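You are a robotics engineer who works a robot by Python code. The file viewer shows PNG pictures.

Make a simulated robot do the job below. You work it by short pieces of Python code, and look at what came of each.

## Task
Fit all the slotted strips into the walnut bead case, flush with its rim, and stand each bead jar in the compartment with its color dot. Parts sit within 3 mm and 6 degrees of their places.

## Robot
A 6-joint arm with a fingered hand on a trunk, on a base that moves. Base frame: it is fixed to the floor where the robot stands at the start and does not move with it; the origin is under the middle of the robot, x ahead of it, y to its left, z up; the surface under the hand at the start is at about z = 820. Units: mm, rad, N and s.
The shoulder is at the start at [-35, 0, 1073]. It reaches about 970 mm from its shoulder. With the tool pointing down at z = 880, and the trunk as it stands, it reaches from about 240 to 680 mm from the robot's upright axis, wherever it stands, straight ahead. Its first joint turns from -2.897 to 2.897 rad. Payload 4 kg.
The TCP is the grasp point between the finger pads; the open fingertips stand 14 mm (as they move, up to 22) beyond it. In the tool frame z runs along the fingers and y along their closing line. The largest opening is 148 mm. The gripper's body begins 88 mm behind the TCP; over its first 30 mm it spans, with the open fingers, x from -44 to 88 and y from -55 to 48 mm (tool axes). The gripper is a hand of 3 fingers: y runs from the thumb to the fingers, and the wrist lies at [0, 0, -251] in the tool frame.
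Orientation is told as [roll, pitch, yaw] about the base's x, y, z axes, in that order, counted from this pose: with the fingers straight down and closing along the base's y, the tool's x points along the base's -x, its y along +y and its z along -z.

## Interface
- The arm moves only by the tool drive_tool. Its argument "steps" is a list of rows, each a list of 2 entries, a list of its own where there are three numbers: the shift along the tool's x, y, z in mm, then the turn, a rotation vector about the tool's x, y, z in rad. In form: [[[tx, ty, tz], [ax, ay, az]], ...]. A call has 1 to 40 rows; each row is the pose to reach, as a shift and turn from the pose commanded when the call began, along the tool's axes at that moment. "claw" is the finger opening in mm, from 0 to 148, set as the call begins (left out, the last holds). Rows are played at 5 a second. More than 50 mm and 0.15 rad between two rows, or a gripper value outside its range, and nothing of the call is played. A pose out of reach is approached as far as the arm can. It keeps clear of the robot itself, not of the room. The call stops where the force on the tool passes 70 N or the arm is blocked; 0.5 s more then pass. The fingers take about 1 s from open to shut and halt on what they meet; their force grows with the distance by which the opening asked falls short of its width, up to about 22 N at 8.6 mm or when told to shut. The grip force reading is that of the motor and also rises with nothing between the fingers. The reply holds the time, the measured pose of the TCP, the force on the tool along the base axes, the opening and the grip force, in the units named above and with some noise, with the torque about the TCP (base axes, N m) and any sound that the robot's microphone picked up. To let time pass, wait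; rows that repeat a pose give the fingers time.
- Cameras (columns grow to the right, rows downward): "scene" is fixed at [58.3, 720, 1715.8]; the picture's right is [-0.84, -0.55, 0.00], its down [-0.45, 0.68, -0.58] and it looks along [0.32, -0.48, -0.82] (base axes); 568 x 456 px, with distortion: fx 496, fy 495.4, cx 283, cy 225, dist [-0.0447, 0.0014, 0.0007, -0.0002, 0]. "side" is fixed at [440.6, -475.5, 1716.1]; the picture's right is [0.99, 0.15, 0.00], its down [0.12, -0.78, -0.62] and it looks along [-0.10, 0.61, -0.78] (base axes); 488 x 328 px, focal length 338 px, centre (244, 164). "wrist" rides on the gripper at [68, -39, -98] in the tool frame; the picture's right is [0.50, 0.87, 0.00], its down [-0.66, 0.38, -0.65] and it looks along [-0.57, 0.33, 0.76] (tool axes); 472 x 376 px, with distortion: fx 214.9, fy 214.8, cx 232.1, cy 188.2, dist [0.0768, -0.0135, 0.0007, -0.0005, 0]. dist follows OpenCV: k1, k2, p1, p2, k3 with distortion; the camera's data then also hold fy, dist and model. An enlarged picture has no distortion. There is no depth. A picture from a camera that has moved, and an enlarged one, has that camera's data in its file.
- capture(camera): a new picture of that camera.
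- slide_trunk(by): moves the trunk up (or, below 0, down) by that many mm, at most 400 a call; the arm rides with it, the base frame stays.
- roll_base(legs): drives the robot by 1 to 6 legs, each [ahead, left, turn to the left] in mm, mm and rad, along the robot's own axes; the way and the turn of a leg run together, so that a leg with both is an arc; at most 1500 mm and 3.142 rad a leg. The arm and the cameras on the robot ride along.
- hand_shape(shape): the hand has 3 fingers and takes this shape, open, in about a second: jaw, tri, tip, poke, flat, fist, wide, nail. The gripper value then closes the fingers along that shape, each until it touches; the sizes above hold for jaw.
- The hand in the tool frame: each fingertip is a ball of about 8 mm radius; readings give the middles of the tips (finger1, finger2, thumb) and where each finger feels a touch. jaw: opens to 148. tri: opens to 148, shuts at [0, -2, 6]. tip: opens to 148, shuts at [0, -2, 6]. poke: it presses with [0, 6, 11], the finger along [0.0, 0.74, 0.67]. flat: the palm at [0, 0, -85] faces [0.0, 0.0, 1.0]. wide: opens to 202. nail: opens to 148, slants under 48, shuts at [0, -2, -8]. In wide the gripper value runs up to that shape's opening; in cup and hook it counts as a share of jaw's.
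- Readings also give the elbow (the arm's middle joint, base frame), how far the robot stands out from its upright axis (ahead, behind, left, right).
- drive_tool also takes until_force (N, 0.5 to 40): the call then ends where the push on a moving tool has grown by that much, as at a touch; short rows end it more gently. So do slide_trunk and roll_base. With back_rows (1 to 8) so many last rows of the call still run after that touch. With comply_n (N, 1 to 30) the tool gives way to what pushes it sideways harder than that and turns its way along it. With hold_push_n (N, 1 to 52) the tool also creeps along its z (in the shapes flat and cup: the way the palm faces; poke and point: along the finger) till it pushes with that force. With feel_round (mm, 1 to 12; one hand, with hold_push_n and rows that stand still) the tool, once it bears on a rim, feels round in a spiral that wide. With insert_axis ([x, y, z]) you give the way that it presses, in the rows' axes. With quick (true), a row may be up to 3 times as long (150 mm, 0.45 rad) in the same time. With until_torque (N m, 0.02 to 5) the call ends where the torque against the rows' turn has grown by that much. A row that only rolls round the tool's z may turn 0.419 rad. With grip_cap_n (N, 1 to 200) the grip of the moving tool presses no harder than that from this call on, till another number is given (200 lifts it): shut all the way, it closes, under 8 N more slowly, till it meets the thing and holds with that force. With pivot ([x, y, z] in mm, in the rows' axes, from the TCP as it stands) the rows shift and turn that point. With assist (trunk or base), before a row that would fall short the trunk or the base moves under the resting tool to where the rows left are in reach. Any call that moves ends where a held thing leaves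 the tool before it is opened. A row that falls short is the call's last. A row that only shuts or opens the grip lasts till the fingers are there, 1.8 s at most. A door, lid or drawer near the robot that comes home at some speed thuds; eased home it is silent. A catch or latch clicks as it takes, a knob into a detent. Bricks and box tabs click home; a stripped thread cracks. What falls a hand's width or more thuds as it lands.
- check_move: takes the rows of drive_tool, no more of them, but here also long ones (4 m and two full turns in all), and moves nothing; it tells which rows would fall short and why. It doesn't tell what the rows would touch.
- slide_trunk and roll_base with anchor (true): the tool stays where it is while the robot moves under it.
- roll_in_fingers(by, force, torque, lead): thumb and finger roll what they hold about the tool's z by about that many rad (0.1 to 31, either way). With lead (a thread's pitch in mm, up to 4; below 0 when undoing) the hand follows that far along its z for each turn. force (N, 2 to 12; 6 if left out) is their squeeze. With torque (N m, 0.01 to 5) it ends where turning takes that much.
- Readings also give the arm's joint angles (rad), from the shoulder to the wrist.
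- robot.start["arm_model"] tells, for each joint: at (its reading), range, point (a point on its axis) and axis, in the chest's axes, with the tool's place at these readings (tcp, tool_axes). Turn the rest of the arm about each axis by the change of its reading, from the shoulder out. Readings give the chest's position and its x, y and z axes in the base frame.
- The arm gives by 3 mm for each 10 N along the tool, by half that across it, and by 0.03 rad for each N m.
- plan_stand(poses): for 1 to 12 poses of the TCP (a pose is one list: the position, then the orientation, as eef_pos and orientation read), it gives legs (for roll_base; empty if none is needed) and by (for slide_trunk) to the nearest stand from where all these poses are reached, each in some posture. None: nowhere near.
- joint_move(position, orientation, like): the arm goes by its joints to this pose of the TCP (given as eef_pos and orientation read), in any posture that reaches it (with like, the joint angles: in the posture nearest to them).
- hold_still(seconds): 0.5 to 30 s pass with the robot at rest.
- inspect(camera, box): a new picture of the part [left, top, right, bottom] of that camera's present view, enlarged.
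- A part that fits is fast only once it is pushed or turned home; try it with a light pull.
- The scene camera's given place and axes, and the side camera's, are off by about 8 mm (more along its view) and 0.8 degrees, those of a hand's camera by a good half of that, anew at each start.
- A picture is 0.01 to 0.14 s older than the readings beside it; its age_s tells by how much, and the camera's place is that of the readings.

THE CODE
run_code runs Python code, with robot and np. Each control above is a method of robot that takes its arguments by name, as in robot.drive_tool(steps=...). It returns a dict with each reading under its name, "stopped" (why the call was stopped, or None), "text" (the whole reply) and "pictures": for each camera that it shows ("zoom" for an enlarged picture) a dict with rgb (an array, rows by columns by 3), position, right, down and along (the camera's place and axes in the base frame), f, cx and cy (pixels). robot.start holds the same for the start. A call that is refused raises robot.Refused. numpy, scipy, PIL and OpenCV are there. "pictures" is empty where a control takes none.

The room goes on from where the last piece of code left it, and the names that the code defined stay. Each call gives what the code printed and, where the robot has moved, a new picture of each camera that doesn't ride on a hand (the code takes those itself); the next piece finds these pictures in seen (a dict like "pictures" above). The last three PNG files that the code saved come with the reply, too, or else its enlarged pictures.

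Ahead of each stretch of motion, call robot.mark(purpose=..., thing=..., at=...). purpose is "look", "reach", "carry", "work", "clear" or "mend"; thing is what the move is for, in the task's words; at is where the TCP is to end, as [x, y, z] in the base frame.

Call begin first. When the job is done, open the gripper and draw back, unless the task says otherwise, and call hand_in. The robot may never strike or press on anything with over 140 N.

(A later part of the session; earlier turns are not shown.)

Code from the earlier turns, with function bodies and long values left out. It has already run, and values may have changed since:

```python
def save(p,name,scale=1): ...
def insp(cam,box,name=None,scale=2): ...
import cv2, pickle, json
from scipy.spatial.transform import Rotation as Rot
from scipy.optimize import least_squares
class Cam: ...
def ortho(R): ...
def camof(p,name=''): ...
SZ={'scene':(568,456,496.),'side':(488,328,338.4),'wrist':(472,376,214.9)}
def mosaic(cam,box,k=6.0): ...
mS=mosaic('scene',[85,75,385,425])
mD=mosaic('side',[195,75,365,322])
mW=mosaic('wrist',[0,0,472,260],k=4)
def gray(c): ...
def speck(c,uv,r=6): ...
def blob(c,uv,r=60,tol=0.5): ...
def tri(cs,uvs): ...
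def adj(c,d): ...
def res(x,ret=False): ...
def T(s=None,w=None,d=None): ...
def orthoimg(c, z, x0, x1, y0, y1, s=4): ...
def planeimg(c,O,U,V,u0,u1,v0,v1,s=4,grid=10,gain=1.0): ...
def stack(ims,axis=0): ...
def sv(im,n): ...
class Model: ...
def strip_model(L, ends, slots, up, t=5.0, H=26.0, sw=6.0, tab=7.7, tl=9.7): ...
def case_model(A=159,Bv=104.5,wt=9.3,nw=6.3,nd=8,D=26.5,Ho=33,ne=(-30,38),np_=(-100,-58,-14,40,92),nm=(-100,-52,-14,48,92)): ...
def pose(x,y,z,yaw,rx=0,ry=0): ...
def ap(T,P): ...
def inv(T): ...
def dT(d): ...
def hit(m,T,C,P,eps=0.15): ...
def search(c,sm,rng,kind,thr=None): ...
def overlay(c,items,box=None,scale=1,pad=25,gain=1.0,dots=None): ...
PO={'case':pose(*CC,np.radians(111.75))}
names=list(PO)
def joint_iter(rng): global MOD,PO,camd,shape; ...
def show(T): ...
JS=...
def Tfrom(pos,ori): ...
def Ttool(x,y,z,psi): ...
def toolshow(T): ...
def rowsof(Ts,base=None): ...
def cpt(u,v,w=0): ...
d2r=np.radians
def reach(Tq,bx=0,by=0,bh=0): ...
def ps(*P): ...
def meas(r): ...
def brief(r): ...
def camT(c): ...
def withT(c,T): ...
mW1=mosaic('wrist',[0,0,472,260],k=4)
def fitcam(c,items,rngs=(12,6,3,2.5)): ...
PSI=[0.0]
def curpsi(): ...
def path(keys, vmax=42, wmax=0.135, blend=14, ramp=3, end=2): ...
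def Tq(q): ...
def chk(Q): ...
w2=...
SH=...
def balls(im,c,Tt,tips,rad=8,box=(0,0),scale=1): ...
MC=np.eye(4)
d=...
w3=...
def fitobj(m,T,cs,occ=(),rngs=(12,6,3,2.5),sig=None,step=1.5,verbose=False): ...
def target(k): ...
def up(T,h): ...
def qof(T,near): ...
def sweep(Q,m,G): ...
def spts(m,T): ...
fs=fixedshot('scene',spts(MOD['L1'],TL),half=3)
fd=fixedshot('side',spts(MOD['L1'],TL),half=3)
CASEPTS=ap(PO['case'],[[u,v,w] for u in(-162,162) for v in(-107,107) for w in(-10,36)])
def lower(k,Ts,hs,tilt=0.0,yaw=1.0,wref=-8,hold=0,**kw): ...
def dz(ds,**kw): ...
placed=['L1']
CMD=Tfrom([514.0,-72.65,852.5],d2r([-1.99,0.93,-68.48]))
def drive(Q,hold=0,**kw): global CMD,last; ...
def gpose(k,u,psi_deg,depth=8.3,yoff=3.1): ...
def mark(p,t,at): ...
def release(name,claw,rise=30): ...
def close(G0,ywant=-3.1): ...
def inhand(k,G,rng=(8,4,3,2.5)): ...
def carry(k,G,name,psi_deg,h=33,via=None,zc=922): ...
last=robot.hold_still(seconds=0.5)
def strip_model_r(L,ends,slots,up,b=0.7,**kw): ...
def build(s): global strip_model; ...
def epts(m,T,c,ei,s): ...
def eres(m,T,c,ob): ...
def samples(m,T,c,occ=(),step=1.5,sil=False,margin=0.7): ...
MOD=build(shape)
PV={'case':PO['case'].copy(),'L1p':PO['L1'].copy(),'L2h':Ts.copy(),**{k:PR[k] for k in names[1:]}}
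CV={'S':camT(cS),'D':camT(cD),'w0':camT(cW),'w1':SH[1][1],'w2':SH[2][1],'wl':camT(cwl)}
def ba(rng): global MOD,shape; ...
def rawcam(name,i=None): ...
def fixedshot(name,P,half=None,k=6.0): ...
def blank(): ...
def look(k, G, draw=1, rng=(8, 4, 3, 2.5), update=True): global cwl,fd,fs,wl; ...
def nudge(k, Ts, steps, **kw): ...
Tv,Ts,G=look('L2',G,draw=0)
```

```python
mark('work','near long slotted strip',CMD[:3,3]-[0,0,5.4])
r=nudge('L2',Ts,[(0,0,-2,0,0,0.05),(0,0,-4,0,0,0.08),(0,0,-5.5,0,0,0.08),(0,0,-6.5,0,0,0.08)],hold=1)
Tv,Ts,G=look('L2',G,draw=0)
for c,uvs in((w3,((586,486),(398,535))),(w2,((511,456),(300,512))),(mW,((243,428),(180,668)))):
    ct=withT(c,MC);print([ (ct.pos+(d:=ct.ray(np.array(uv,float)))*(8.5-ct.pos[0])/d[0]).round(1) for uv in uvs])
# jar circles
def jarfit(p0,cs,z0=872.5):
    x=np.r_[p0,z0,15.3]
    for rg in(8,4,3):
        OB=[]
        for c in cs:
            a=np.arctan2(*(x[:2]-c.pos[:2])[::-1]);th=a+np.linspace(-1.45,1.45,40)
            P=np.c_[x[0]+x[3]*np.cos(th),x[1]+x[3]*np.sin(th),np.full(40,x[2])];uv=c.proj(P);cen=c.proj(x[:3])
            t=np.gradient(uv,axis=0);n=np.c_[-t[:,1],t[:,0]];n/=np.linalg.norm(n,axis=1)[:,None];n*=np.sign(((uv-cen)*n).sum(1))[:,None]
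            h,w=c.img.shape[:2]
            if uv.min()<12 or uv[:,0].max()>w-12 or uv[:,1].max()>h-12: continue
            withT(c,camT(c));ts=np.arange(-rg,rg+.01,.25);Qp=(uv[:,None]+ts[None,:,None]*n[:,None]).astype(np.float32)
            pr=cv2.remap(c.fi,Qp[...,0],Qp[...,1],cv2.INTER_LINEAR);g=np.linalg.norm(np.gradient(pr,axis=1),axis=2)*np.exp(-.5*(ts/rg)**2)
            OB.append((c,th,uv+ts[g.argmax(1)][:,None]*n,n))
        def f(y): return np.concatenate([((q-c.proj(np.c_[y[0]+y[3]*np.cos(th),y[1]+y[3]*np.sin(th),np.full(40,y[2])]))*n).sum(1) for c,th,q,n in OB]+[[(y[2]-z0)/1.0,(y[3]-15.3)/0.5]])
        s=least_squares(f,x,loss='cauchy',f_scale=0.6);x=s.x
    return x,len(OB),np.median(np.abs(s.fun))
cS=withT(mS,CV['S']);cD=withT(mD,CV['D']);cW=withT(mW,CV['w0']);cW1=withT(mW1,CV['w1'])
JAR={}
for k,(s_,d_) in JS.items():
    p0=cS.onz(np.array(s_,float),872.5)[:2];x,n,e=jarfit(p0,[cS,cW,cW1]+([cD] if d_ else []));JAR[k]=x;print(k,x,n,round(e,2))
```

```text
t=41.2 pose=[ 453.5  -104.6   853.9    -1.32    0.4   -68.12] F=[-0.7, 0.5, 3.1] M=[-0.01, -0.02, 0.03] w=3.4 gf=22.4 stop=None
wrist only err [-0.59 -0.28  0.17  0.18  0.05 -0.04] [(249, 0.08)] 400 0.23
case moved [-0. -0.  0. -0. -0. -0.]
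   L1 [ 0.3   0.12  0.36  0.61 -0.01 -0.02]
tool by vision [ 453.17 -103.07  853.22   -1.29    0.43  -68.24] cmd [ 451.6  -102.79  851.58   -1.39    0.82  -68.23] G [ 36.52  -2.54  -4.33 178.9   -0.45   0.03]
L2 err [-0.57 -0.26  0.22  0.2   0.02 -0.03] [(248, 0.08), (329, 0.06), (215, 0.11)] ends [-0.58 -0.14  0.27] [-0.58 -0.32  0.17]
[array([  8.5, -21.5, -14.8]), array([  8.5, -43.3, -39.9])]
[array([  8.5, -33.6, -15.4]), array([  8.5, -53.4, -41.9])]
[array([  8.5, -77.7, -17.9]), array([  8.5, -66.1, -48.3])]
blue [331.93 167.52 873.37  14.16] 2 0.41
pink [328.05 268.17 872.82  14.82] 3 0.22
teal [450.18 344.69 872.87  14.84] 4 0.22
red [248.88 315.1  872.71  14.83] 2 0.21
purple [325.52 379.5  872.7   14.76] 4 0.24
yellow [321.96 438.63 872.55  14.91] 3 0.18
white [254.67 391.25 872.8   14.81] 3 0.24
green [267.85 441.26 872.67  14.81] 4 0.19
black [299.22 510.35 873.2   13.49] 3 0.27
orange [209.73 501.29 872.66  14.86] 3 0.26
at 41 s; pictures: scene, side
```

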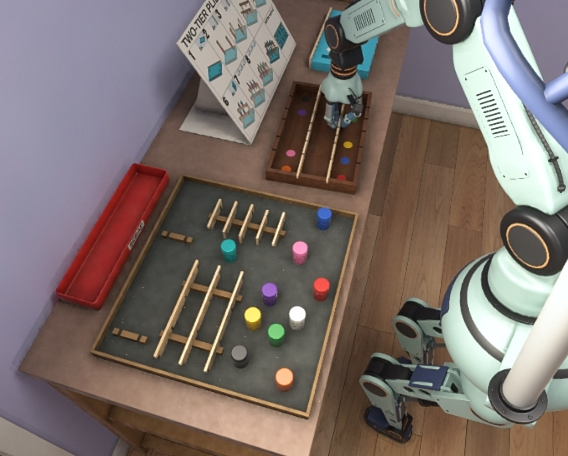

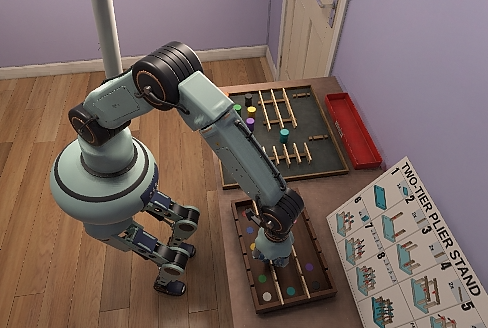

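```python
JAR['blue'][:2]=[331.8,167.9];JAR['black'][:2]=[299.0,510.3]
for k in JAR: JAR[k][2:]=[872.7,14.9]
def handsph(w):
    r=8+w/2;j2=(np.interp(r,[11,24,82],[21.5,33.6,77.7]),np.interp(r,[11,24,82],[-14.8,-15.4,-17.9]));j1=(np.interp(r,[11,24,45,82],[43.3,53.4,63,66.1]),np.interp(r,[11,24,82],[-39.9,-41.9,-48.3]))
    pts=[(r,6,8.5)]+[(r+(j2[0]-r)*t,6+(j2[1]-6)*t,10.3) for t in(.15,.3,.5,.75,1)]+[(j2[0]+(j1[0]-j2[0])*t,j2[1]+(j1[1]-j2[1])*t,10.3) for t in(.25,.5,.75,1)]
    S=[]
    for a in(30,150,270):
        for p in pts: S.append([p[0]*np.cos(d2r(a)),p[0]*np.sin(d2r(a)),p[1],p[2]])
    return np.array(S)
def clearance(Tt,w,boxes={},jars={}):
    S=handsph(w);P=ap(Tt,S[:,:3]);out={}
    for k,(m,T) in boxes.items():
        p=ap(inv(T),P);d=np.maximum(np.maximum(m.B[None,:,0]-p[:,None],p[:,None]-m.B[None,:,1]),0);out[k]=(np.linalg.norm(d,axis=2).min(1)-S[:,3]).min()
    for k,j in jars.items():
        dr=np.maximum(np.linalg.norm(P[:,:2]-j[:2],axis=1)-j[3],0);dzz=np.maximum(P[:,2]-j[2],0);out[k]=(np.hypot(dr,dzz)-S[:,3]).min()
    return {k:round(float(v),1) for k,v in sorted(out.items(),key=lambda a:a[1])[:3]}
def Tg4(q): return Ttool(*q[:4])
rack=lambda ex:{j:(MOD[j],PO[j]) for j in names[3:] if j not in ex}
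for k in('M1','M2','M3'):
    for ps_ in(-72,108):
        for u in(0,4,7):
            print(k,ps_,u,clearance(Tg4(gpose(k,u,ps_,depth=7)),26,rack([k]),JAR))
allc=lambda ex:{'case':(MOD['case'],PO['case']),**{j:(MOD[j],target(j)) for j in names[1:] if j not in ex}}
for k,us in(('M1',(4,7)),('M2',(-4,)),('M3',(4,7)),('S1',(0,1,2)),('S4',(0,-1,-2)),('S2',(0,)),('S5',(0,)),('S3',(0,))):
    for u in us:
        G_=inv(Tg4(gpose(k,u,-72,depth=6.5)))@PO[k];Tt=target(k)@inv(G_)
        print(k,u,toolshow(Tt)[5],[clearance(Tt,w_,allc([k])) for w_ in(5,16)])
blank()
```

```text
M1 -72 0 {'M2': 11.9, 'M3': 50.4, 'yellow': 77.9}
M1 -72 4 {'M2': 11.9, 'M3': 50.4, 'yellow': 78.5}
M1 -72 7 {'M2': 11.9, 'M3': 50.4, 'yellow': 79.1}
M1 108 0 {'M2': 19.4, 'M3': 64.7, 'teal': 80.3}
M1 108 4 {'M2': 19.4, 'M3': 64.7, 'teal': 84.0}
M1 108 7 {'M2': 19.4, 'M3': 64.7, 'teal': 86.8}
M2 -72 0 {'M3': 11.8, 'M1': 19.4, 'yellow': 34.3}
M2 -72 4 {'M3': 11.8, 'M1': 19.4, 'yellow': 35.4}
M2 -72 7 {'M3': 11.8, 'M1': 19.4, 'yellow': 36.3}
M2 108 0 {'M1': 11.8, 'M3': 19.3, 'black': 51.3}
M2 108 4 {'M1': 11.8, 'M3': 19.3, 'black': 50.5}
M2 108 7 {'M1': 11.8, 'M3': 19.3, 'black': 50.1}
M3 -72 0 {'yellow': -1.1, 'M2': 19.3, 'green': 35.2}
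M3 -72 4 {'yellow': 1.5, 'M2': 19.3, 'black': 34.1}
M3 -72 7 {'yellow': 3.6, 'M2': 19.3, 'black': 31.3}
M3 108 0 {'yellow': 9.4, 'M2': 11.8, 'black': 13.8}
M3 108 4 {'yellow': 7.7, 'black': 11.8, 'M2': 11.8}
M3 108 7 {'yellow': 6.7, 'black': 10.2, 'M2': 11.8}
M1 4 21.76 [{'L2': 7.5, 'L1': 7.5, 'S1': 19.6}, {'L2': 3.6, 'L1': 3.6, 'S1': 16.4}]
M1 7 21.76 [{'L2': 4.9, 'L1': 10.1, 'S1': 18.9}, {'L2': 0.8, 'L1': 6.5, 'S1': 16.0}]
M2 -4 -158.24 [{'S3': 3.0, 'L2': 7.5, 'L1': 7.5}, {'S3': -1.7, 'L2': 3.6, 'L1': 3.6}]
M3 4 21.78 [{'L2': 7.4, 'L1': 7.5, 'S5': 26.7}, {'L2': 3.6, 'L1': 3.6, 'S5': 23.8}]
M3 7 21.78 [{'L2': 4.9, 'L1': 10.1, 'S5': 28.8}, {'L2': 0.7, 'L1': 6.5, 'S5': 26.1}]
S1 0 21.73 [{'L2': 2.7, 'case': 4.5, 'M1': 15.2}, {'L2': -1.4, 'case': 0.4, 'M1': 10.9}]
S1 1 21.73 [{'case': 3.6, 'L2': 3.7, 'M1': 15.2}, {'case': -0.6, 'L2': -0.4, 'M1': 10.9}]
S1 2 21.73 [{'case': 2.6, 'L2': 4.7, 'M1': 15.2}, {'case': -1.5, 'L2': 0.5, 'M1': 10.9}]
S4 0 -158.27 [{'L2': 2.8, 'S3': 4.1, 'case': 4.5}, {'L2': -1.3, 'case': 0.4, 'S3': 0.5}]
S4 -1 -158.27 [{'case': 3.6, 'L2': 3.7, 'S3': 4.5}, {'case': -0.6, 'L2': -0.4, 'S3': 0.7}]
S4 -2 -158.27 [{'case': 2.6, 'L2': 4.7, 'S3': 5.0}, {'case': -1.5, 'L2': 0.5, 'S3': 1.0}]
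S2 0 21.72 [{'L1': 6.4, 'case': 7.9, 'M2': 14.5}, {'L1': 2.4, 'case': 4.2, 'M2': 12.0}]
S5 0 -158.27 [{'L1': 6.3, 'case': 7.9, 'S3': 12.1}, {'L1': 2.4, 'case': 4.2, 'S3': 8.9}]
S3 0 21.74 [{'M2': 3.0, 'S4': 6.5, 'L1': 7.5}, {'M2': -1.7, 'S4': 2.4, 'L1': 3.6}]
at 41 s; pictures: none, as the robot has not moved
```

```python
r=nudge('L2',Ts,[(0.45,0.2,0.9)])
PO['L2']=Ts.copy();placed.append('L2')
BT=np.array([-1.0,-1.0,-0.5]);BC=np.array([1.2,0,0.3]);BY=d2r(0.2)
def release(name,claw,rise=22):
    q0=qof(CMD,PSI[0]);mark('clear',name,q0[:3]+[0,0,rise])
    return drive(np.array([q0+[0,0,d,0,0,0] for d in (0,0.5,3,10,rise)]),claw=claw)
def reach_strip(k,u,name,claw=26,depth=7.0,psi_deg=-71.97,yoff=3.6):
    qg=gpose(k,u,psi_deg,depth=depth,yoff=yoff);qg[2]+=0.5;qg[:3]-=BT;qg[3]-=BY;mark('reach',name,qg)
    q0=qof(CMD,PSI[0]);d=qg-q0[:4];a=q0[:4]+0.06*d;a[2]=912;a[3]=q0[3];b=q0[:4]+0.97*d;b[2]=914;b[3]=qg[3]
    Q=path([a,b,qg+[0,0,36,0],qg+[0,0,18,0]],blend=11,ramp=2)
    Q=np.r_[Q,[np.r_[qg+[0,0,h,0],0,0] for h in(9,3,0)]]
    jars={j:v for j,v in JAR.items()};oth={j:(MOD[j],PO[j]) for j in names if j!=k}
    cl=min(min(clearance(Tq(q),claw,oth,jars).values()) for q in Q[1:]);c=chk(Q);print(len(Q),c,'clearance',cl)
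    assert c.startswith('every') and cl>0
    r=drive(Q,claw=claw)
    w=mosaic('wrist',[0,0,472,300],k=3);Tt=meas(r);its=[(MOD[j],PO[j]) for j in names[1:] if j not in placed]
    G0=inv(Ttool(*(qg+np.r_[BT,BY])))@PO[k]
    G1,i=fitobj(MOD[k],G0,[withT(w,MC)],rngs=(20,12,6,3,2.5),sig=np.array([2,2,2,.004,.004,.006]))
    print('expected',show(G0),'seen',show(G1),i,'bias',(PO[k]@inv(G1))[:3,3]-CMD[:3,3])
    sv(overlay(withT(w,MC),[(MOD[k],G1)],box=[150,0,1200,820]),'a.png')
    return G1
def close(G0,ywant=-2.9):
    dy=G0[1,3]-ywant;G=G0.copy()
    if abs(dy)>0.7:
        dy=np.clip(dy,-3,3);q=qof(CMD@dT([0,dy,0,0,0,0]),PSI[0]);G[1,3]-=dy;r=drive(np.array([q]),hold=4,claw=0)
    else: r=drive(np.array([qof(CMD,PSI[0])]),hold=1,claw=0)
    print(r['fingertips']);return G
r=release('near long slotted strip',22)
G0=reach_strip('M1',4,'first medium slotted strip')
```

```text
t=41.7 pose=[ 453.3  -104.3   853.9    -1.32    0.4   -68.12] F=[-0.7, -0.4, 2.0] M=[0.02, -0.01, -0.01] w=3.4 gf=22.0 stop=None
t=43.8 pose=[ 453.   -104.1   876.4    -1.38    0.57  -68.24] F=[-0.2, -0.2, -0.2] M=[-0.01, 0.01, 0.02] w=22.3 gf=0.1 stop=None
20 every row is in reach clearance 13.9
t=48.1 pose=[461.1  502.6  854.8    0.    -0.17 -71.91] F=[0.4, -0.5, -0.4] M=[-0.03, 0.0, -0.01] w=25.7 gf=0.0 stop=None
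expected [ -4.    -3.6   -1.   179.91   0.     0.02] seen [  -3.1    -4.     -0.58 -179.97    0.15   -0.06] [(242, 0.06)] bias [-0.34 -1.74 -0.08]
at 48 s; pictures: scene, side, a.png
```

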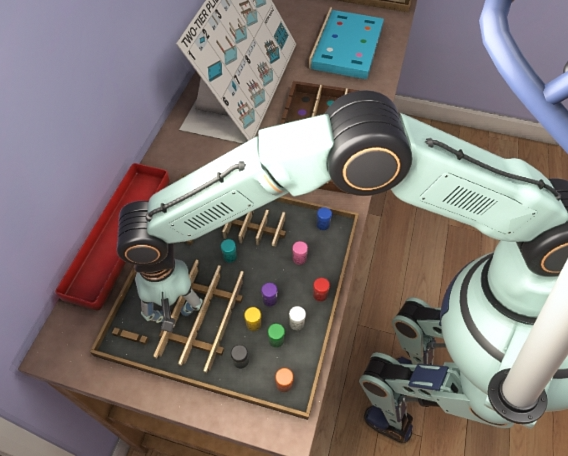

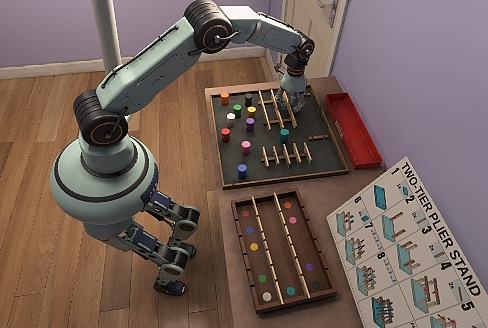

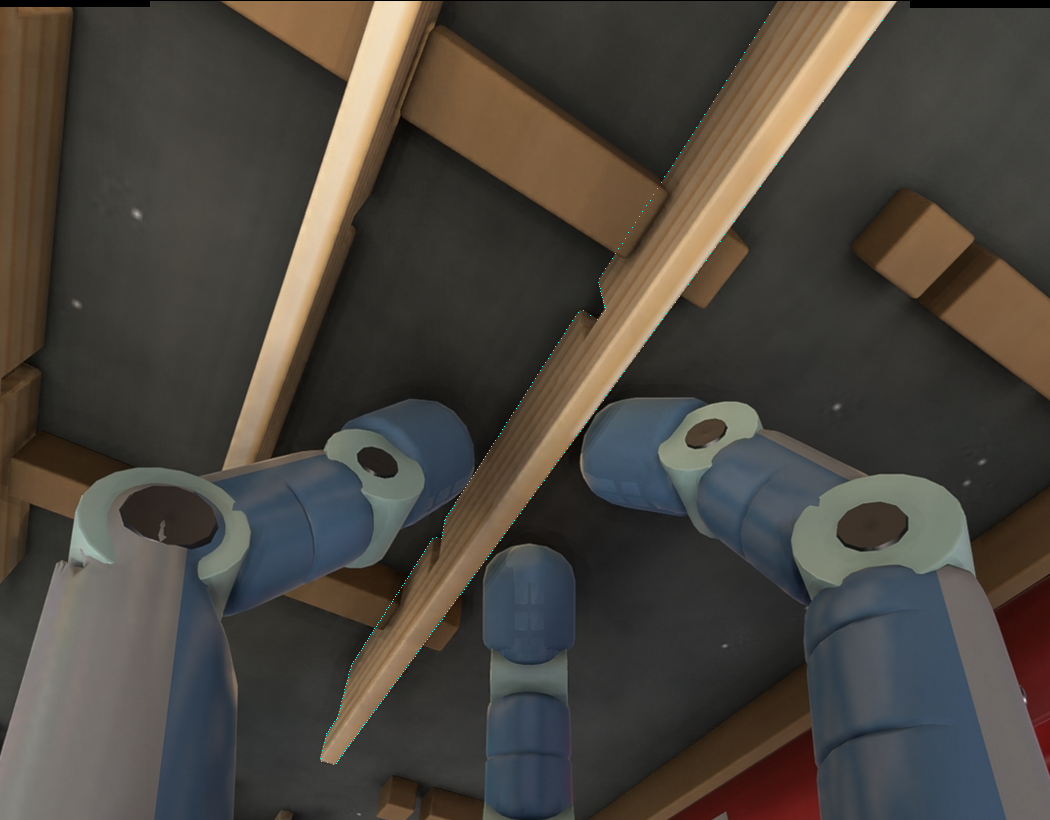

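```python
_target=target
def offs(j,u=0):
    E=inv(PO['case'])@PO[j];T0=inv(PO['case'])@_target(j);ul=u if j=='L2' else -u
    return (ap(E,[ul,0,-12])-ap(T0,[ul,0,-12]))[:2]
def target(k):
    T=_target(k)
    if k[0]=='L' or k in placed: return T
    u=(inv(PO['case'])@T)[0,3];js={'S1':['L2'],'S4':['L2'],'S2':['L1'],'S5':['L1']}.get(k,['L1','L2'])
    o=np.array([offs(j,u) for j in js]+([[0,0]] if k!='S3' else []));mid=(o.max(0)+o.min(0))/2
    T=T.copy();T[:3,3]+=PO['case'][:3,:3]@np.r_[mid,0];return T
def carry(k,G,name,psi_deg,h=32,zc=922):
    qh=qof(up(target(k),h)@inv(G),d2r(psi_deg));qh[:3]-=BC;qh[3]-=BY;q0=qof(CMD,PSI[0]);mark('carry',name,qh[:3]-[0,0,h])
    lift=[q0+[0,0,d,0,0,0] for d in(4,13)]
    keys=[np.r_[q0[:2],zc-14,q0[3:]]]
    d=qh-q0;a=q0+0.1*d;a[2]=zc;a[3]=q0[3]+0.06*d[3];keys.append(a)
    b=q0+0.96*d;b[2]=zc-4;b[3:]=qh[3:];keys+=[b,qh+[0,0,12,0,0,0]]
    CMD[2,3]+=13;Q=path(keys,blend=10,ramp=2);CMD[2,3]-=13
    Q=np.r_[lift,Q,[qh+[0,0,z,0,0,0] for z in(5,1.5,0)]]
    c=chk(Q);s=sweep(Q,MOD[k],G);print(len(Q),c,s);assert c.startswith('every') and s[0]>25
    return drive(Q)
G=close(G0)
assert last['gripper_force']>15
G,w=inhand('M1',G)
r=carry('M1',G,'first medium slotted strip',22)
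Tv,Ts,G=look('M1',G,draw=2)
```

```text
t=49.6 pose=[461.1  503.   854.2    0.    -0.17 -71.91] F=[-0.9, 0.5, -0.5] M=[0.01, -0.02, -0.02] w=6.1 gf=22.2 stop=None
[[5.5, 4.6, 3.4], [-6.2, 4.1, 4.5], [0.2, -11.1, 4.8]]
in hand [ -2.65  -3.13  -1.88 178.6    0.24  -0.07] [(206, 0.08)]
23 every row is in reach (45, array([834, 843, 864, 887, 895, 896, 896, 896, 895, 895, 895, 895, 894, 894, 894, 894, 893, 893, 884, 874, 867, 864, 862]))
t=54.6 pose=[ 506.3  -146.8   888.1    -1.6     0.     21.66] F=[0.8, 0.1, -0.4] M=[-0.02, 0.03, 0.02] w=5.7 gf=22.1 stop=None
wrist only err [-1.91 -1.13 32.49  0.39 -0.42 -0.65] [(165, 0.06)] 705 0.51
case moved [-0.    0.01 -0.   -0.   -0.    0.01]
   L1 [ 0.32  0.18  0.23  0.47  0.1  -0.01]
   L2 [ 0.08  0.37 -0.15  0.   -0.13  0.01]
tool by vision [ 506.54 -145.76  887.37   -1.6    -0.24   21.53] cmd [ 504.53 -146.57  887.4    -1.41   -0.25   21.5 ] G [ -2.82  -2.99  -2.21 178.49   0.29   0.3 ]
M1 err [-1.37 -0.41 32.    0.09 -0.05 -0.56] [(153, 0.1), (261, 0.1), (168, 0.09)] ends [-1.35  0.61 31.91] [-1.36 -1.41 32.09]
at 55 s; pictures: scene, side, a.png, b.png
```

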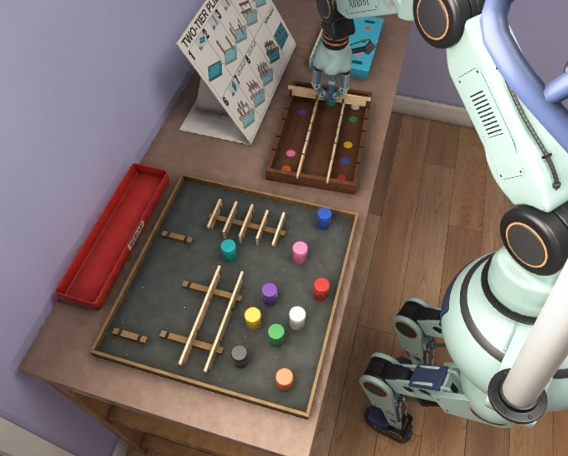

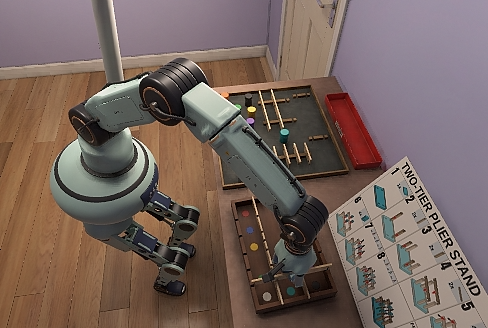

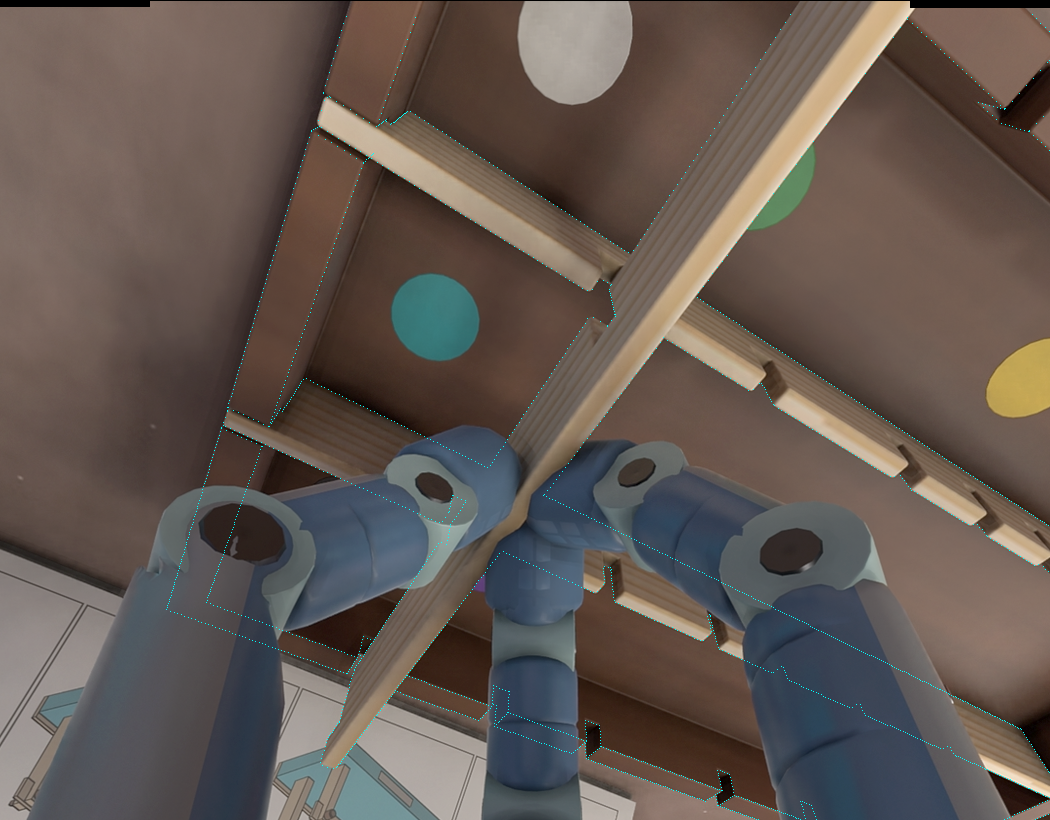

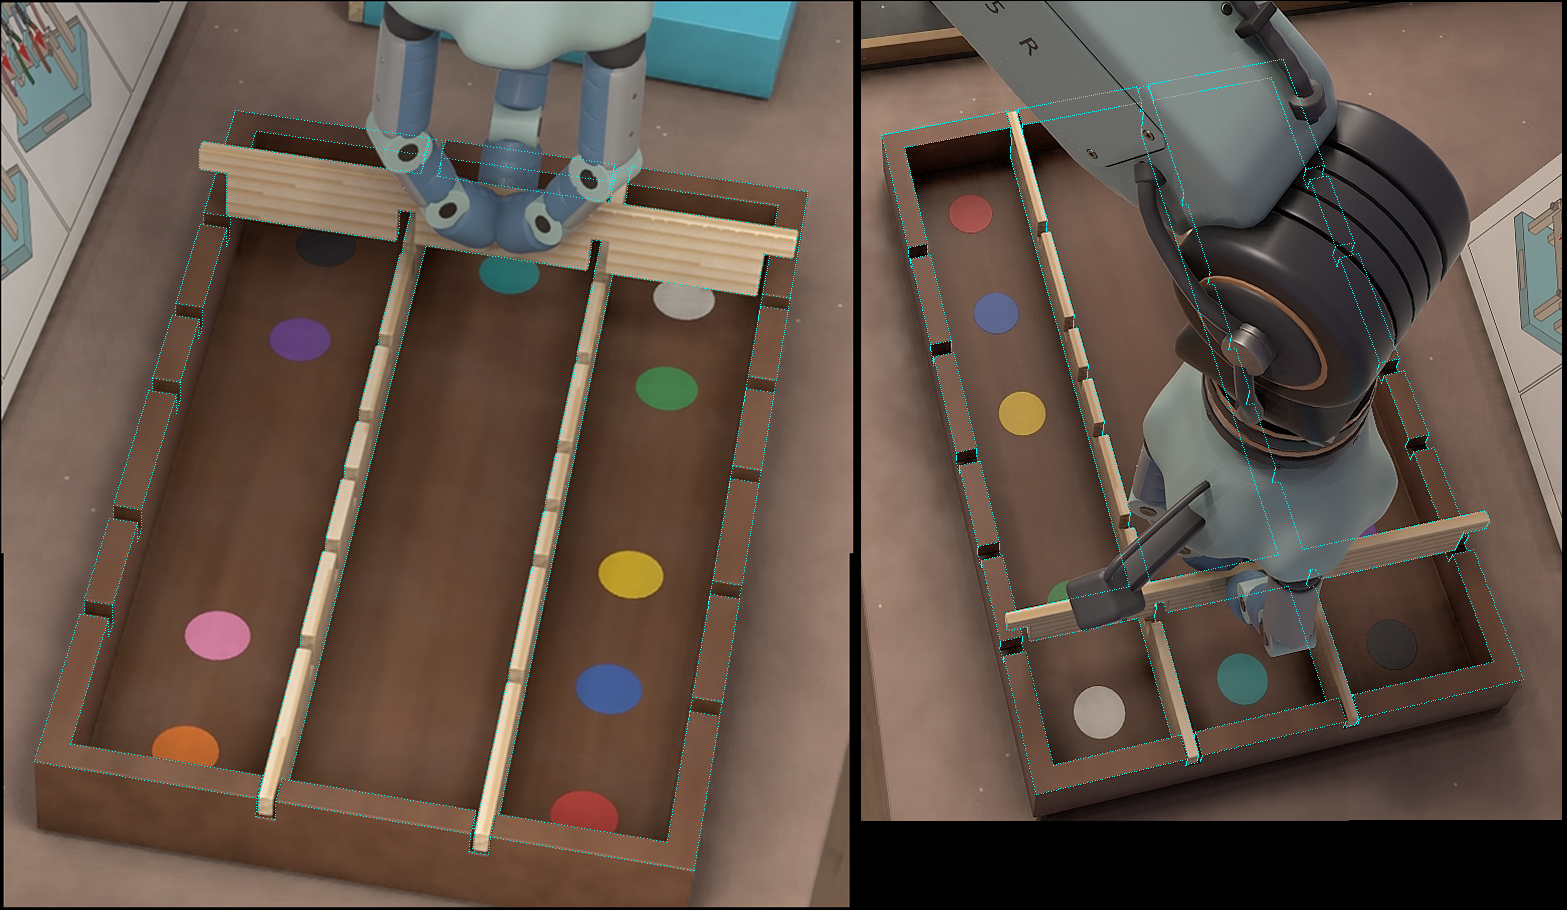

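```python
def corr(k,Ts,hs,gain=(1,1),tilt=0,yaw=1,hold=0,**kw):
    E=inv(target(k))@Ts;rv=np.degrees(Rot.from_matrix(E[:3,:3]).as_rotvec());c=ap(E,[0,0,-14])-[0,0,-14];h0=E[2,3]
    return nudge(k,Ts,[(-gain[0]*c[0],-gain[1]*c[1],h-h0,-tilt*rv[0],-tilt*rv[1],-yaw*rv[2]) for h in hs],hold=hold,**kw)
r=corr('M1',Ts,[31,29,26,23,21.5],gain=(0.65,1),until_force=6)
Tv,Ts,G=look('M1',G,draw=0)
```

```text
t=55.8 pose=[ 505.   -147.2   876.6    -1.6    -0.06   22.12] F=[-1.5, -1.1, 0.3] M=[-0.02, 0.02, 0.0] w=5.7 gf=21.5 stop=None
wrist only err [-0.37  0.11 21.62  0.23  0.65 -0.2 ] [(124, 0.08)] 730 0.19
case moved [-0.  0. -0. -0. -0. -0.]
   L1 [ 0.32  0.17  0.24  0.5   0.09 -0.02]
   L2 [ 0.1   0.36 -0.2  -0.01 -0.12  0.01]
tool by vision [ 506.03 -146.8   877.35   -1.57   -0.2    22.  ] cmd [ 503.85 -147.32  876.9    -1.41   -0.25   22.06] G [ -2.63  -3.    -2.27 178.56  -0.24   0.36]
M1 err [-0.35  0.36 22.06  0.13  0.44 -0.13] [(111, 0.12), (261, 0.1), (147, 0.08)] ends [-0.4   0.61 22.85] [-0.41  0.14 21.26]
at 56 s; pictures: scene, side
```

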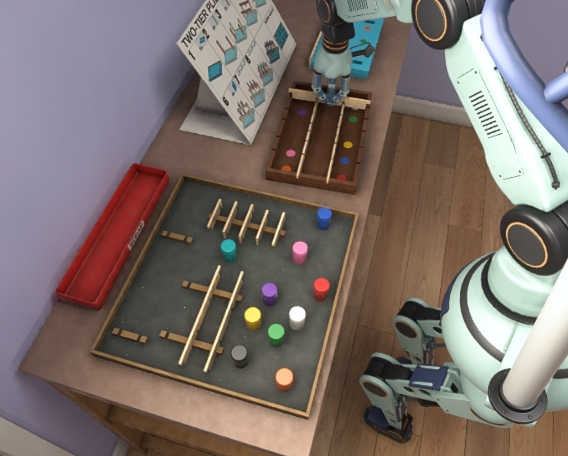

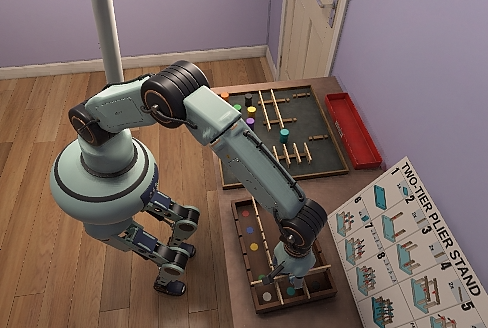

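```python
r=corr('M1',Ts,[21.5,20,17.5,15,12.5,10,7,4],gain=(1,0.9),yaw=0.8,until_force=6)
Tv,Ts,G=look('M1',G,draw=0)
```

```text
t=57.8 pose=[ 504.9  -147.8   858.6    -1.6    -0.06   22.23] F=[-0.3, 0.3, -0.4] M=[0.03, -0.04, -0.01] w=5.7 gf=21.4 stop=None
wrist only err [  5.47  -4.2   -9.65 -19.68  -0.26   0.16] [(243, 0.14)] 562 0.29
case moved [-0.01 -0.   -0.   -0.    0.   -0.  ]
   L1 [0.32 0.18 0.32 0.47 0.13 0.  ]
   L2 [ 0.03  0.26 -0.19 -0.01 -0.18  0.06]
tool by vision [ 505.66 -147.    858.82   -1.58   -0.26   22.01] cmd [ 503.3  -147.17  858.84   -1.41   -0.25   22.16] G [  2.68   1.05   8.58 160.08  -0.08   0.36]
M1 err [  5.48  -3.36  -7.45 -18.35   0.34  -0.12] [(187, 0.36), (10, 0.94), (131, 0.37)] ends [ 5.43 -5.65 -6.42] [ 5.42 -6.1  -7.67]
at 58 s; pictures: scene, side
```

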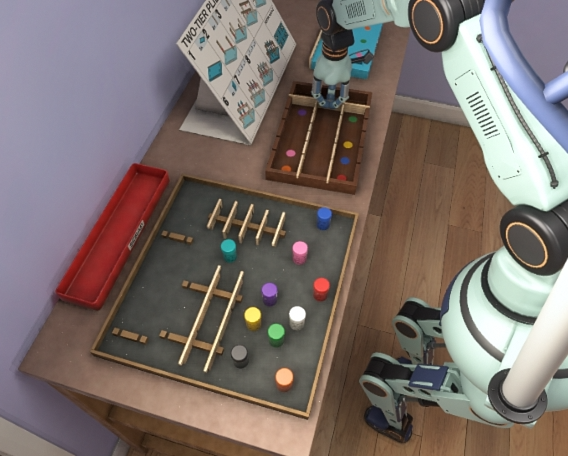

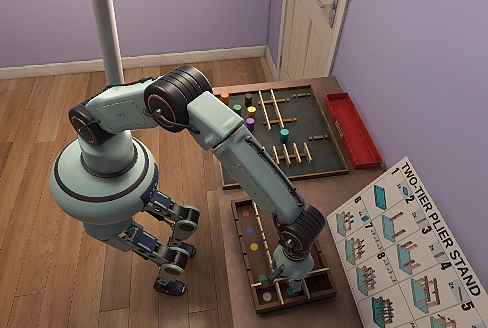

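```python
def look(k,G,draw=0,rng=(4,3,2.5),update=True,reuse=False):
    global fs,fd,wl,cwl
    Tt=meas(last)
    if not reuse: wl=mosaic('wrist',[0,0,472,300],k=3);fs=fixedshot('scene',CASEPTS,half=2);fd=fixedshot('side',CASEPTS,half=2)
    Tc=Tt@MC;st=[(MOD['case'],PO['case'])]+[(MOD[j],PO[j]) for j in placed if j!=k]
    for rg in(16,10,5,3):
        cc=withT(wl,Tc);occ=st+[(MOD[k],Tc@inv(MC)@G)]
        OB=[search(cc,samples(m,T,cc,occ=occ,step=2),rg,m.kind) for m,T in st]
        f=lambda x:np.concatenate([eres(m,T,withT(wl,Tc@dT(x)),o) for (m,T),o in zip(st,OB)])
        s=least_squares(f,np.zeros(6),loss='cauchy',f_scale=rg*0.25,x_scale=[1,1,1,.003,.003,.003]);Tc=Tc@dT(s.x)
    Ts,i0=fitobj(MOD[k],Tc@inv(MC)@G,[withT(wl,Tc),fs,fd],occ=st,rngs=rng,sig=np.array([.5,.5,.5,.005,.005,.005]))
    ks=[k]+[j for j in placed if j!=k];P={j:PO[j].copy() for j in ks[1:]};P[k]=Ts;P['case']=PO['case'].copy();P0={j:P[j].copy() for j in P};ks.append('case')
    for rg in(4,3,2.5):
        cs=[withT(wl,Tc),fs,fd];occ=[(MOD[j],P[j]) for j in ks]
        OB={(i,j):search(c,samples(MOD[j],P[j],c,occ=occ,step=1.5),rg,MOD[j].kind) for i,c in enumerate(cs) for j in ks}
        def part(j,x,xc):
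            c3=[withT(wl,Tc@dT(xc)),fs,fd];Pj=P[j]@dT(x);R=[eres(MOD[j],Pj,c3[i],OB[i,j])/(1.0 if i==0 else 0.7) for i in range(3)]
            D=inv(P0[j])@Pj;d=np.r_[D[:3,3],Rot.from_matrix(D[:3,:3]).as_rotvec()]
            return np.concatenate(R+[d/([.3,.3,.02,1e-4,1e-4,.002] if j=='case' else [1,1,1,.02,.01,.01] if j==k else [.4,.4,.3,.01,.003,.005])])
        n=len(ks);x=np.zeros((n+1,6));stp=np.array([.01]*3+[2e-5]*3);JJ={}
        for it in range(4):
            Hs=1e-6*np.eye(6*n+6);g=np.zeros(6*n+6)
            for a,j in enumerate(ks):
                r=part(j,x[a],x[n])
                if it==0: JJ[j]=np.stack([(part(j,x[a]+np.eye(6)[b]*stp[b],x[n])-r)/stp[b] for b in range(6)]+[(part(j,x[a],x[n]+np.eye(6)[b]*stp[b])-r)/stp[b] for b in range(6)],1)
                w=1/(1+(r/(rg*0.3))**2);w[-6:]=1;ix=np.r_[6*a:6*a+6,6*n:6*n+6];J=JJ[j]
                Hs[np.ix_(ix,ix)]+=J.T@(J*w[:,None]);g[ix]+=J.T@(w*r)
            x=x-np.linalg.solve(Hs,g).reshape(-1,6)
        for a,j in enumerate(ks): P[j]=P[j]@dT(x[a])
        Tc=Tc@dT(x[n])
    cwl=withT(wl,Tc);R=[eres(MOD[k],P[k],c,OB[i,k]) for i,c in enumerate([cwl,fs,fd])]
    dc=show(inv(PO['case'])@P['case'])
    if np.abs(dc).max()>0.1: print('case moved',dc)
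    if update:
        for j in ks[1:]: PO[j]=P[j]
    Ts=P[k];Tv=Tc@inv(MC);SH.append((Tt,Tc));E=inv(target(k))@Ts;L=MOD[k].L/2
    print('  ',*[f"{j}{show(inv(_target(j))@P[j])[[0,1,2,4]]}" for j in ks[1:-1]])
    print('vision-cmd',(toolshow(Tv)-toolshow(CMD)).round(2),'G',show(inv(Tv)@Ts))
    print(k,'err',show(E),[(len(a),round(float(np.median(np.abs(a))),2) if len(a) else None) for a in R],'ends',(ap(E,[-L,0,-8])-[-L,0,-8]).round(2),(ap(E,[L,0,-8])-[L,0,-8]).round(2))
    its=[(MOD[j],P[j]) for j in ks]
    if draw==0: blank()
    if draw>=1: sv(overlay(cwl,its,box=[150,0,1200,820],gain=1.3),'a.png')
    if draw>=2: sv(stack([overlay(fs,its,box=[0,0,2000,2000],scale=1.2,gain=1.3),overlay(fd,its,box=[0,0,2000,2000],scale=1.0,gain=1.3)],1),'b.png')
    return Tv,Ts,inv(Tv)@Ts
def Gof(v): return pose(*v[:3],d2r(v[5]),d2r(v[3]),d2r(v[4]))
G=Gof([-2.63,-3.,-2.27,178.56,-0.24,0.36])
Tv,Ts,G=look('M1',G,draw=1,reuse=True)
```

```text
L1[0.28 0.18 0.37 0.11] L2[ 0.11  0.26 -0.09 -0.1 ]
vision-cmd [ 2.38  0.22  0.06 -0.18  0.03 -0.14] G [ -2.75  -2.96  -2.14 178.9    0.08   0.27]
M1 err [ 0.03  0.34  3.47  0.48  0.14 -0.02] [(94, 0.15), (221, 0.06), (84, 0.14)] ends [0.01 0.44 3.72] [0.01 0.38 3.22]
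at 58 s; pictures: a.png
```

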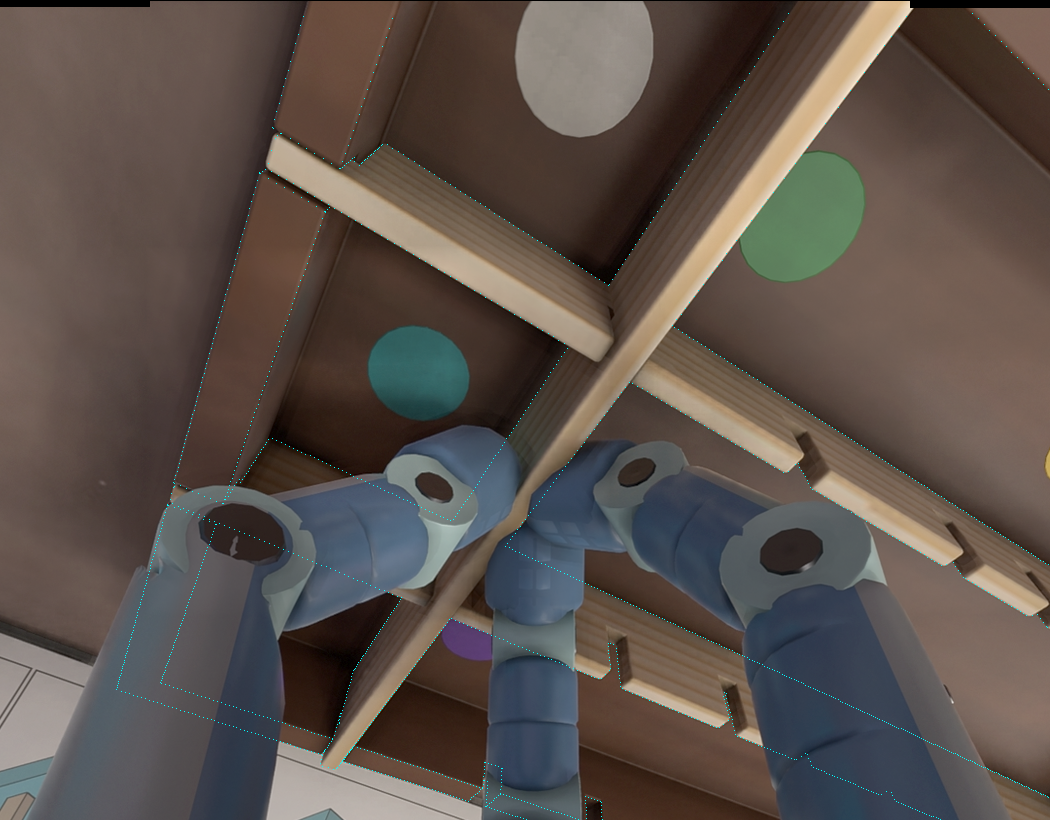

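```python
def press(k,Ts,name,extra=1.3):
    h=(inv(target(k))@Ts)[2,3];mark('work',name,CMD[:3,3]-[0,0,h])
    n=max(2,int(np.ceil((h+extra)/1.8)))
    return nudge(k,Ts,[(0,0,-(h+extra)*(i+1)/n) for i in range(n)],hold=1)
def seated(k,Ts):
    E=inv(target(k))@Ts;L=MOD[k].L/2;e=[ap(E,[s*L,0,0])-[s*L,0,0] for s in(-1,1)]
    return np.abs(e).max()<1.0
r=press('M1',Ts,'first medium slotted strip')
Tv,Ts,G=look('M1',G)
assert seated('M1',Ts)
PO['M1']=Ts.copy();placed.append('M1')
r=release('first medium slotted strip',15)
BT=np.array([-0.5,-1.5,-0.2])
G0=reach_strip('M2',-4,'second medium slotted strip',yoff=3.2)
```

```text
t=58.7 pose=[ 504.1  -149.1   855.9    -1.72   -0.11   22.23] F=[0.4, 0.3, 2.6] M=[0.03, 0.03, 0.01] w=5.7 gf=22.3 stop=None
   L1[ 0.26 -0.1   0.44  0.14] L2[ 0.1   0.27 -0.02 -0.11]
vision-cmd [ 1.81  0.    1.49 -0.19  0.   -0.12] G [ -2.7   -2.95  -2.29 179.16   0.19   0.26]
M1 err [0.53 0.33 0.28 0.75 0.06 0.  ] [(96, 0.15), (221, 0.07), (79, 0.16)] ends [0.52 0.44 0.39] [0.52 0.44 0.18]
t=60.8 pose=[ 506.9  -147.9   877.9    -1.6    -0.06   22.12] F=[-0.1, -0.5, -0.2] M=[-0.02, -0.02, -0.01] w=15.1 gf=0.0 stop=None
21 every row is in reach clearance 13.0
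t=65.5 pose=[415.7  480.9  854.7   -0.23   0.23 -71.73] F=[-0.2, -0.6, 0.3] M=[0.03, 0.0, -0.01] w=27.7 gf=0.0 stop=None
expected [  4.    -3.2   -1.   179.94  -0.     0.02] seen [  4.34  -3.15   0.15 179.89  -0.14   0.09] [(235, 0.05)] bias [-0.44 -1.84  0.93]
at 66 s; pictures: scene, side, a.png
```

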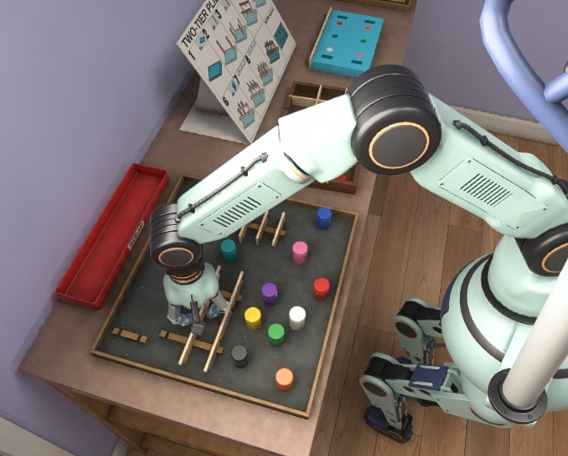

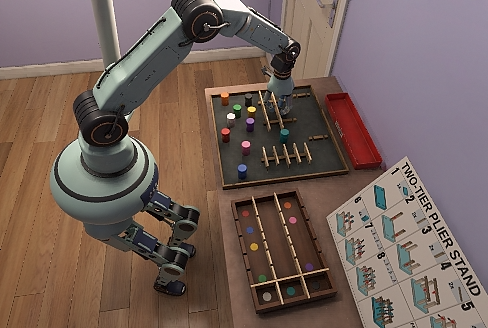

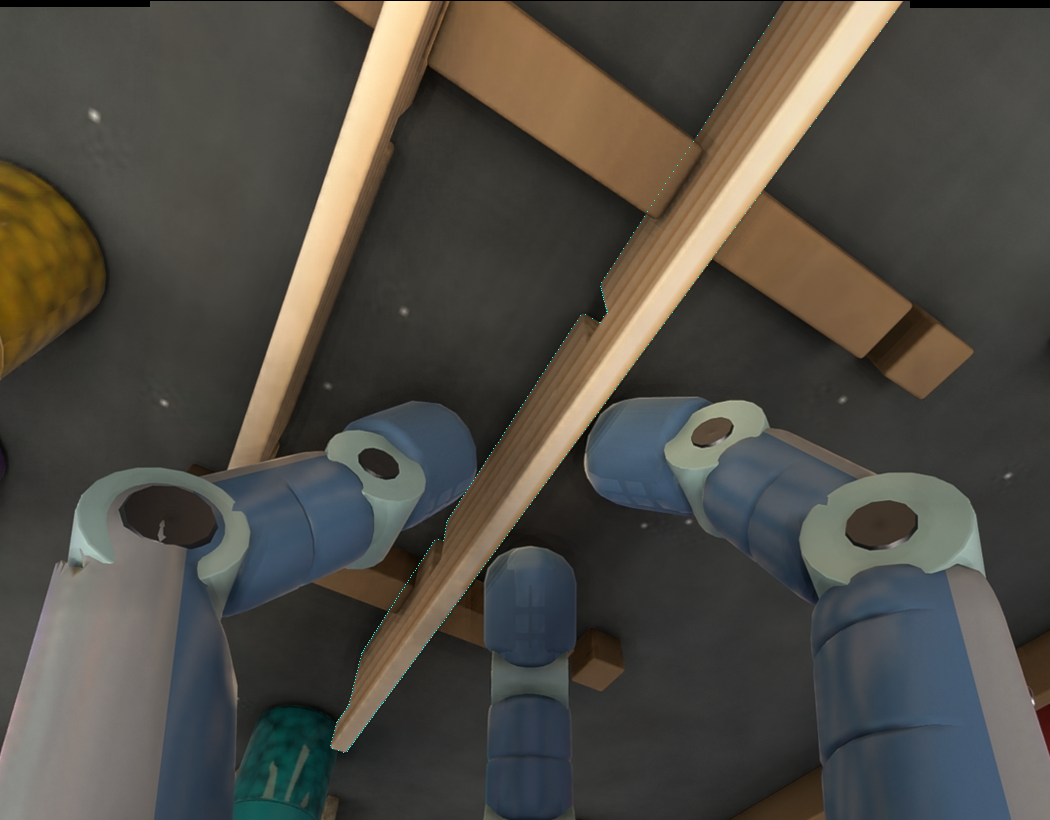

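```python
G=close(G0)
assert last['gripper_force']>15
G,w=inhand('M2',G)
BC=np.array([1.3,0.4,0.2]);BY=d2r(0.1)
r=carry('M2',G,'second medium slotted strip',-158)
Tv,Ts,G=look('M2',G,draw=1,rng=(7,4,3,2.5))
```

```text
t=67.0 pose=[415.9  480.9  854.8   -0.23   0.23 -71.73] F=[-0.5, -0.3, 0.4] M=[-0.01, -0.01, 0.0] w=4.5 gf=20.2 stop=None
[[7.5, 4.2, 6.4], [-5.6, 4.0, 6.9], [-0.5, -13.7, 5.9]]
in hand [  4.44  -4.61   0.07 177.24  -0.1    0.08] [(212, 0.1)]
21 every row is in reach (73, array([832, 841, 861, 886, 894, 894, 894, 894, 894, 893, 893, 893, 892, 892, 892, 891, 884, 874, 867, 864, 862]))
t=71.6 pose=[ 475.9   -76.2   889.     -2.58    0.11 -158.02] F=[0.6, 1.0, -0.4] M=[-0.01, 0.0, 0.0] w=5.2 gf=22.4 stop=None
   L1[ 0.41 -0.07  0.29  0.02] L2[-0.24  0.31  0.27 -0.06] M1[0.62 0.5  0.3  0.03]
vision-cmd [ 2.14  0.82  0.42  0.13 -0.18  0.15] G [  4.28  -3.93  -1.5  178.79  -1.36   1.1 ]
M2 err [ 0.79 -0.53 33.73  1.41  1.48 -0.91] [(197, 0.17), (283, 0.08), (127, 0.11)] ends [ 0.63  1.33 36.43] [ 0.54 -1.98 31.04]
at 72 s; pictures: scene, side, a.png
```

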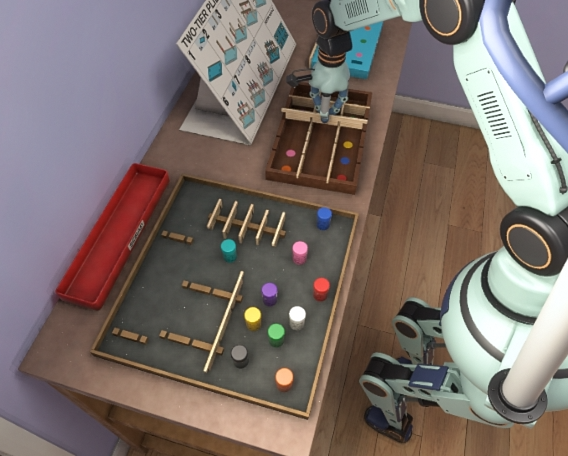

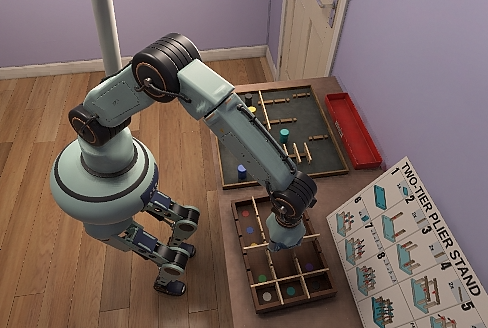

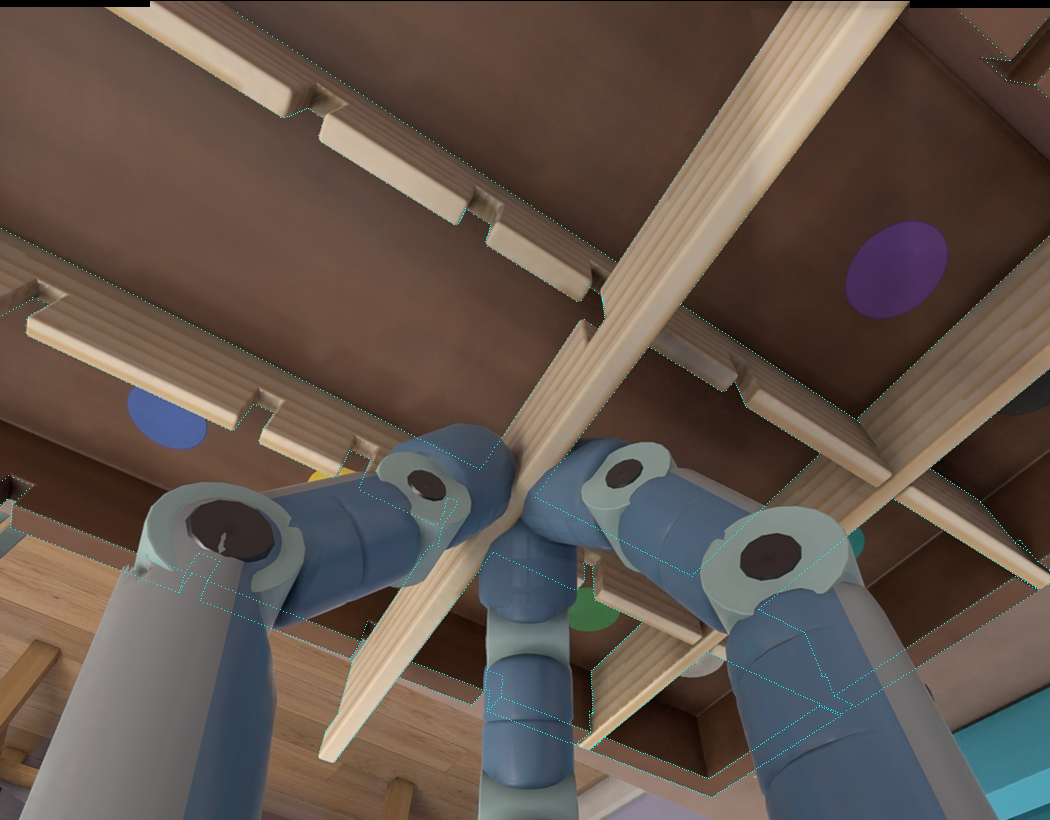

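```python
r=corr('M2',Ts,[33,31,28,25,22.5,21.5],gain=(1,1),tilt=1,until_force=6)
Tv,Ts,G=look('M2',G)
```

```text
t=73.1 pose=[ 475.1   -74.8   877.2    -1.43    1.6  -157.16] F=[-0.1, 0.5, -0.6] M=[0.01, -0.01, 0.0] w=5.2 gf=22.4 stop=None
   L1[ 0.38 -0.26  0.26  0.  ] L2[-0.23  0.26  0.29 -0.05] M1[0.57 0.49 0.3  0.03]
vision-cmd [ 1.29  0.86  0.15 -0.18 -0.04  0.09] G [  4.23  -3.91  -1.53 178.87  -1.35   1.17]
M2 err [-0.68  0.11 21.23  0.41 -0.15 -0.12] [(195, 0.14), (273, 0.08), (102, 0.08)] ends [-0.66  0.39 20.97] [-0.66 -0.05 21.5 ]
at 73 s; pictures: scene, side
```

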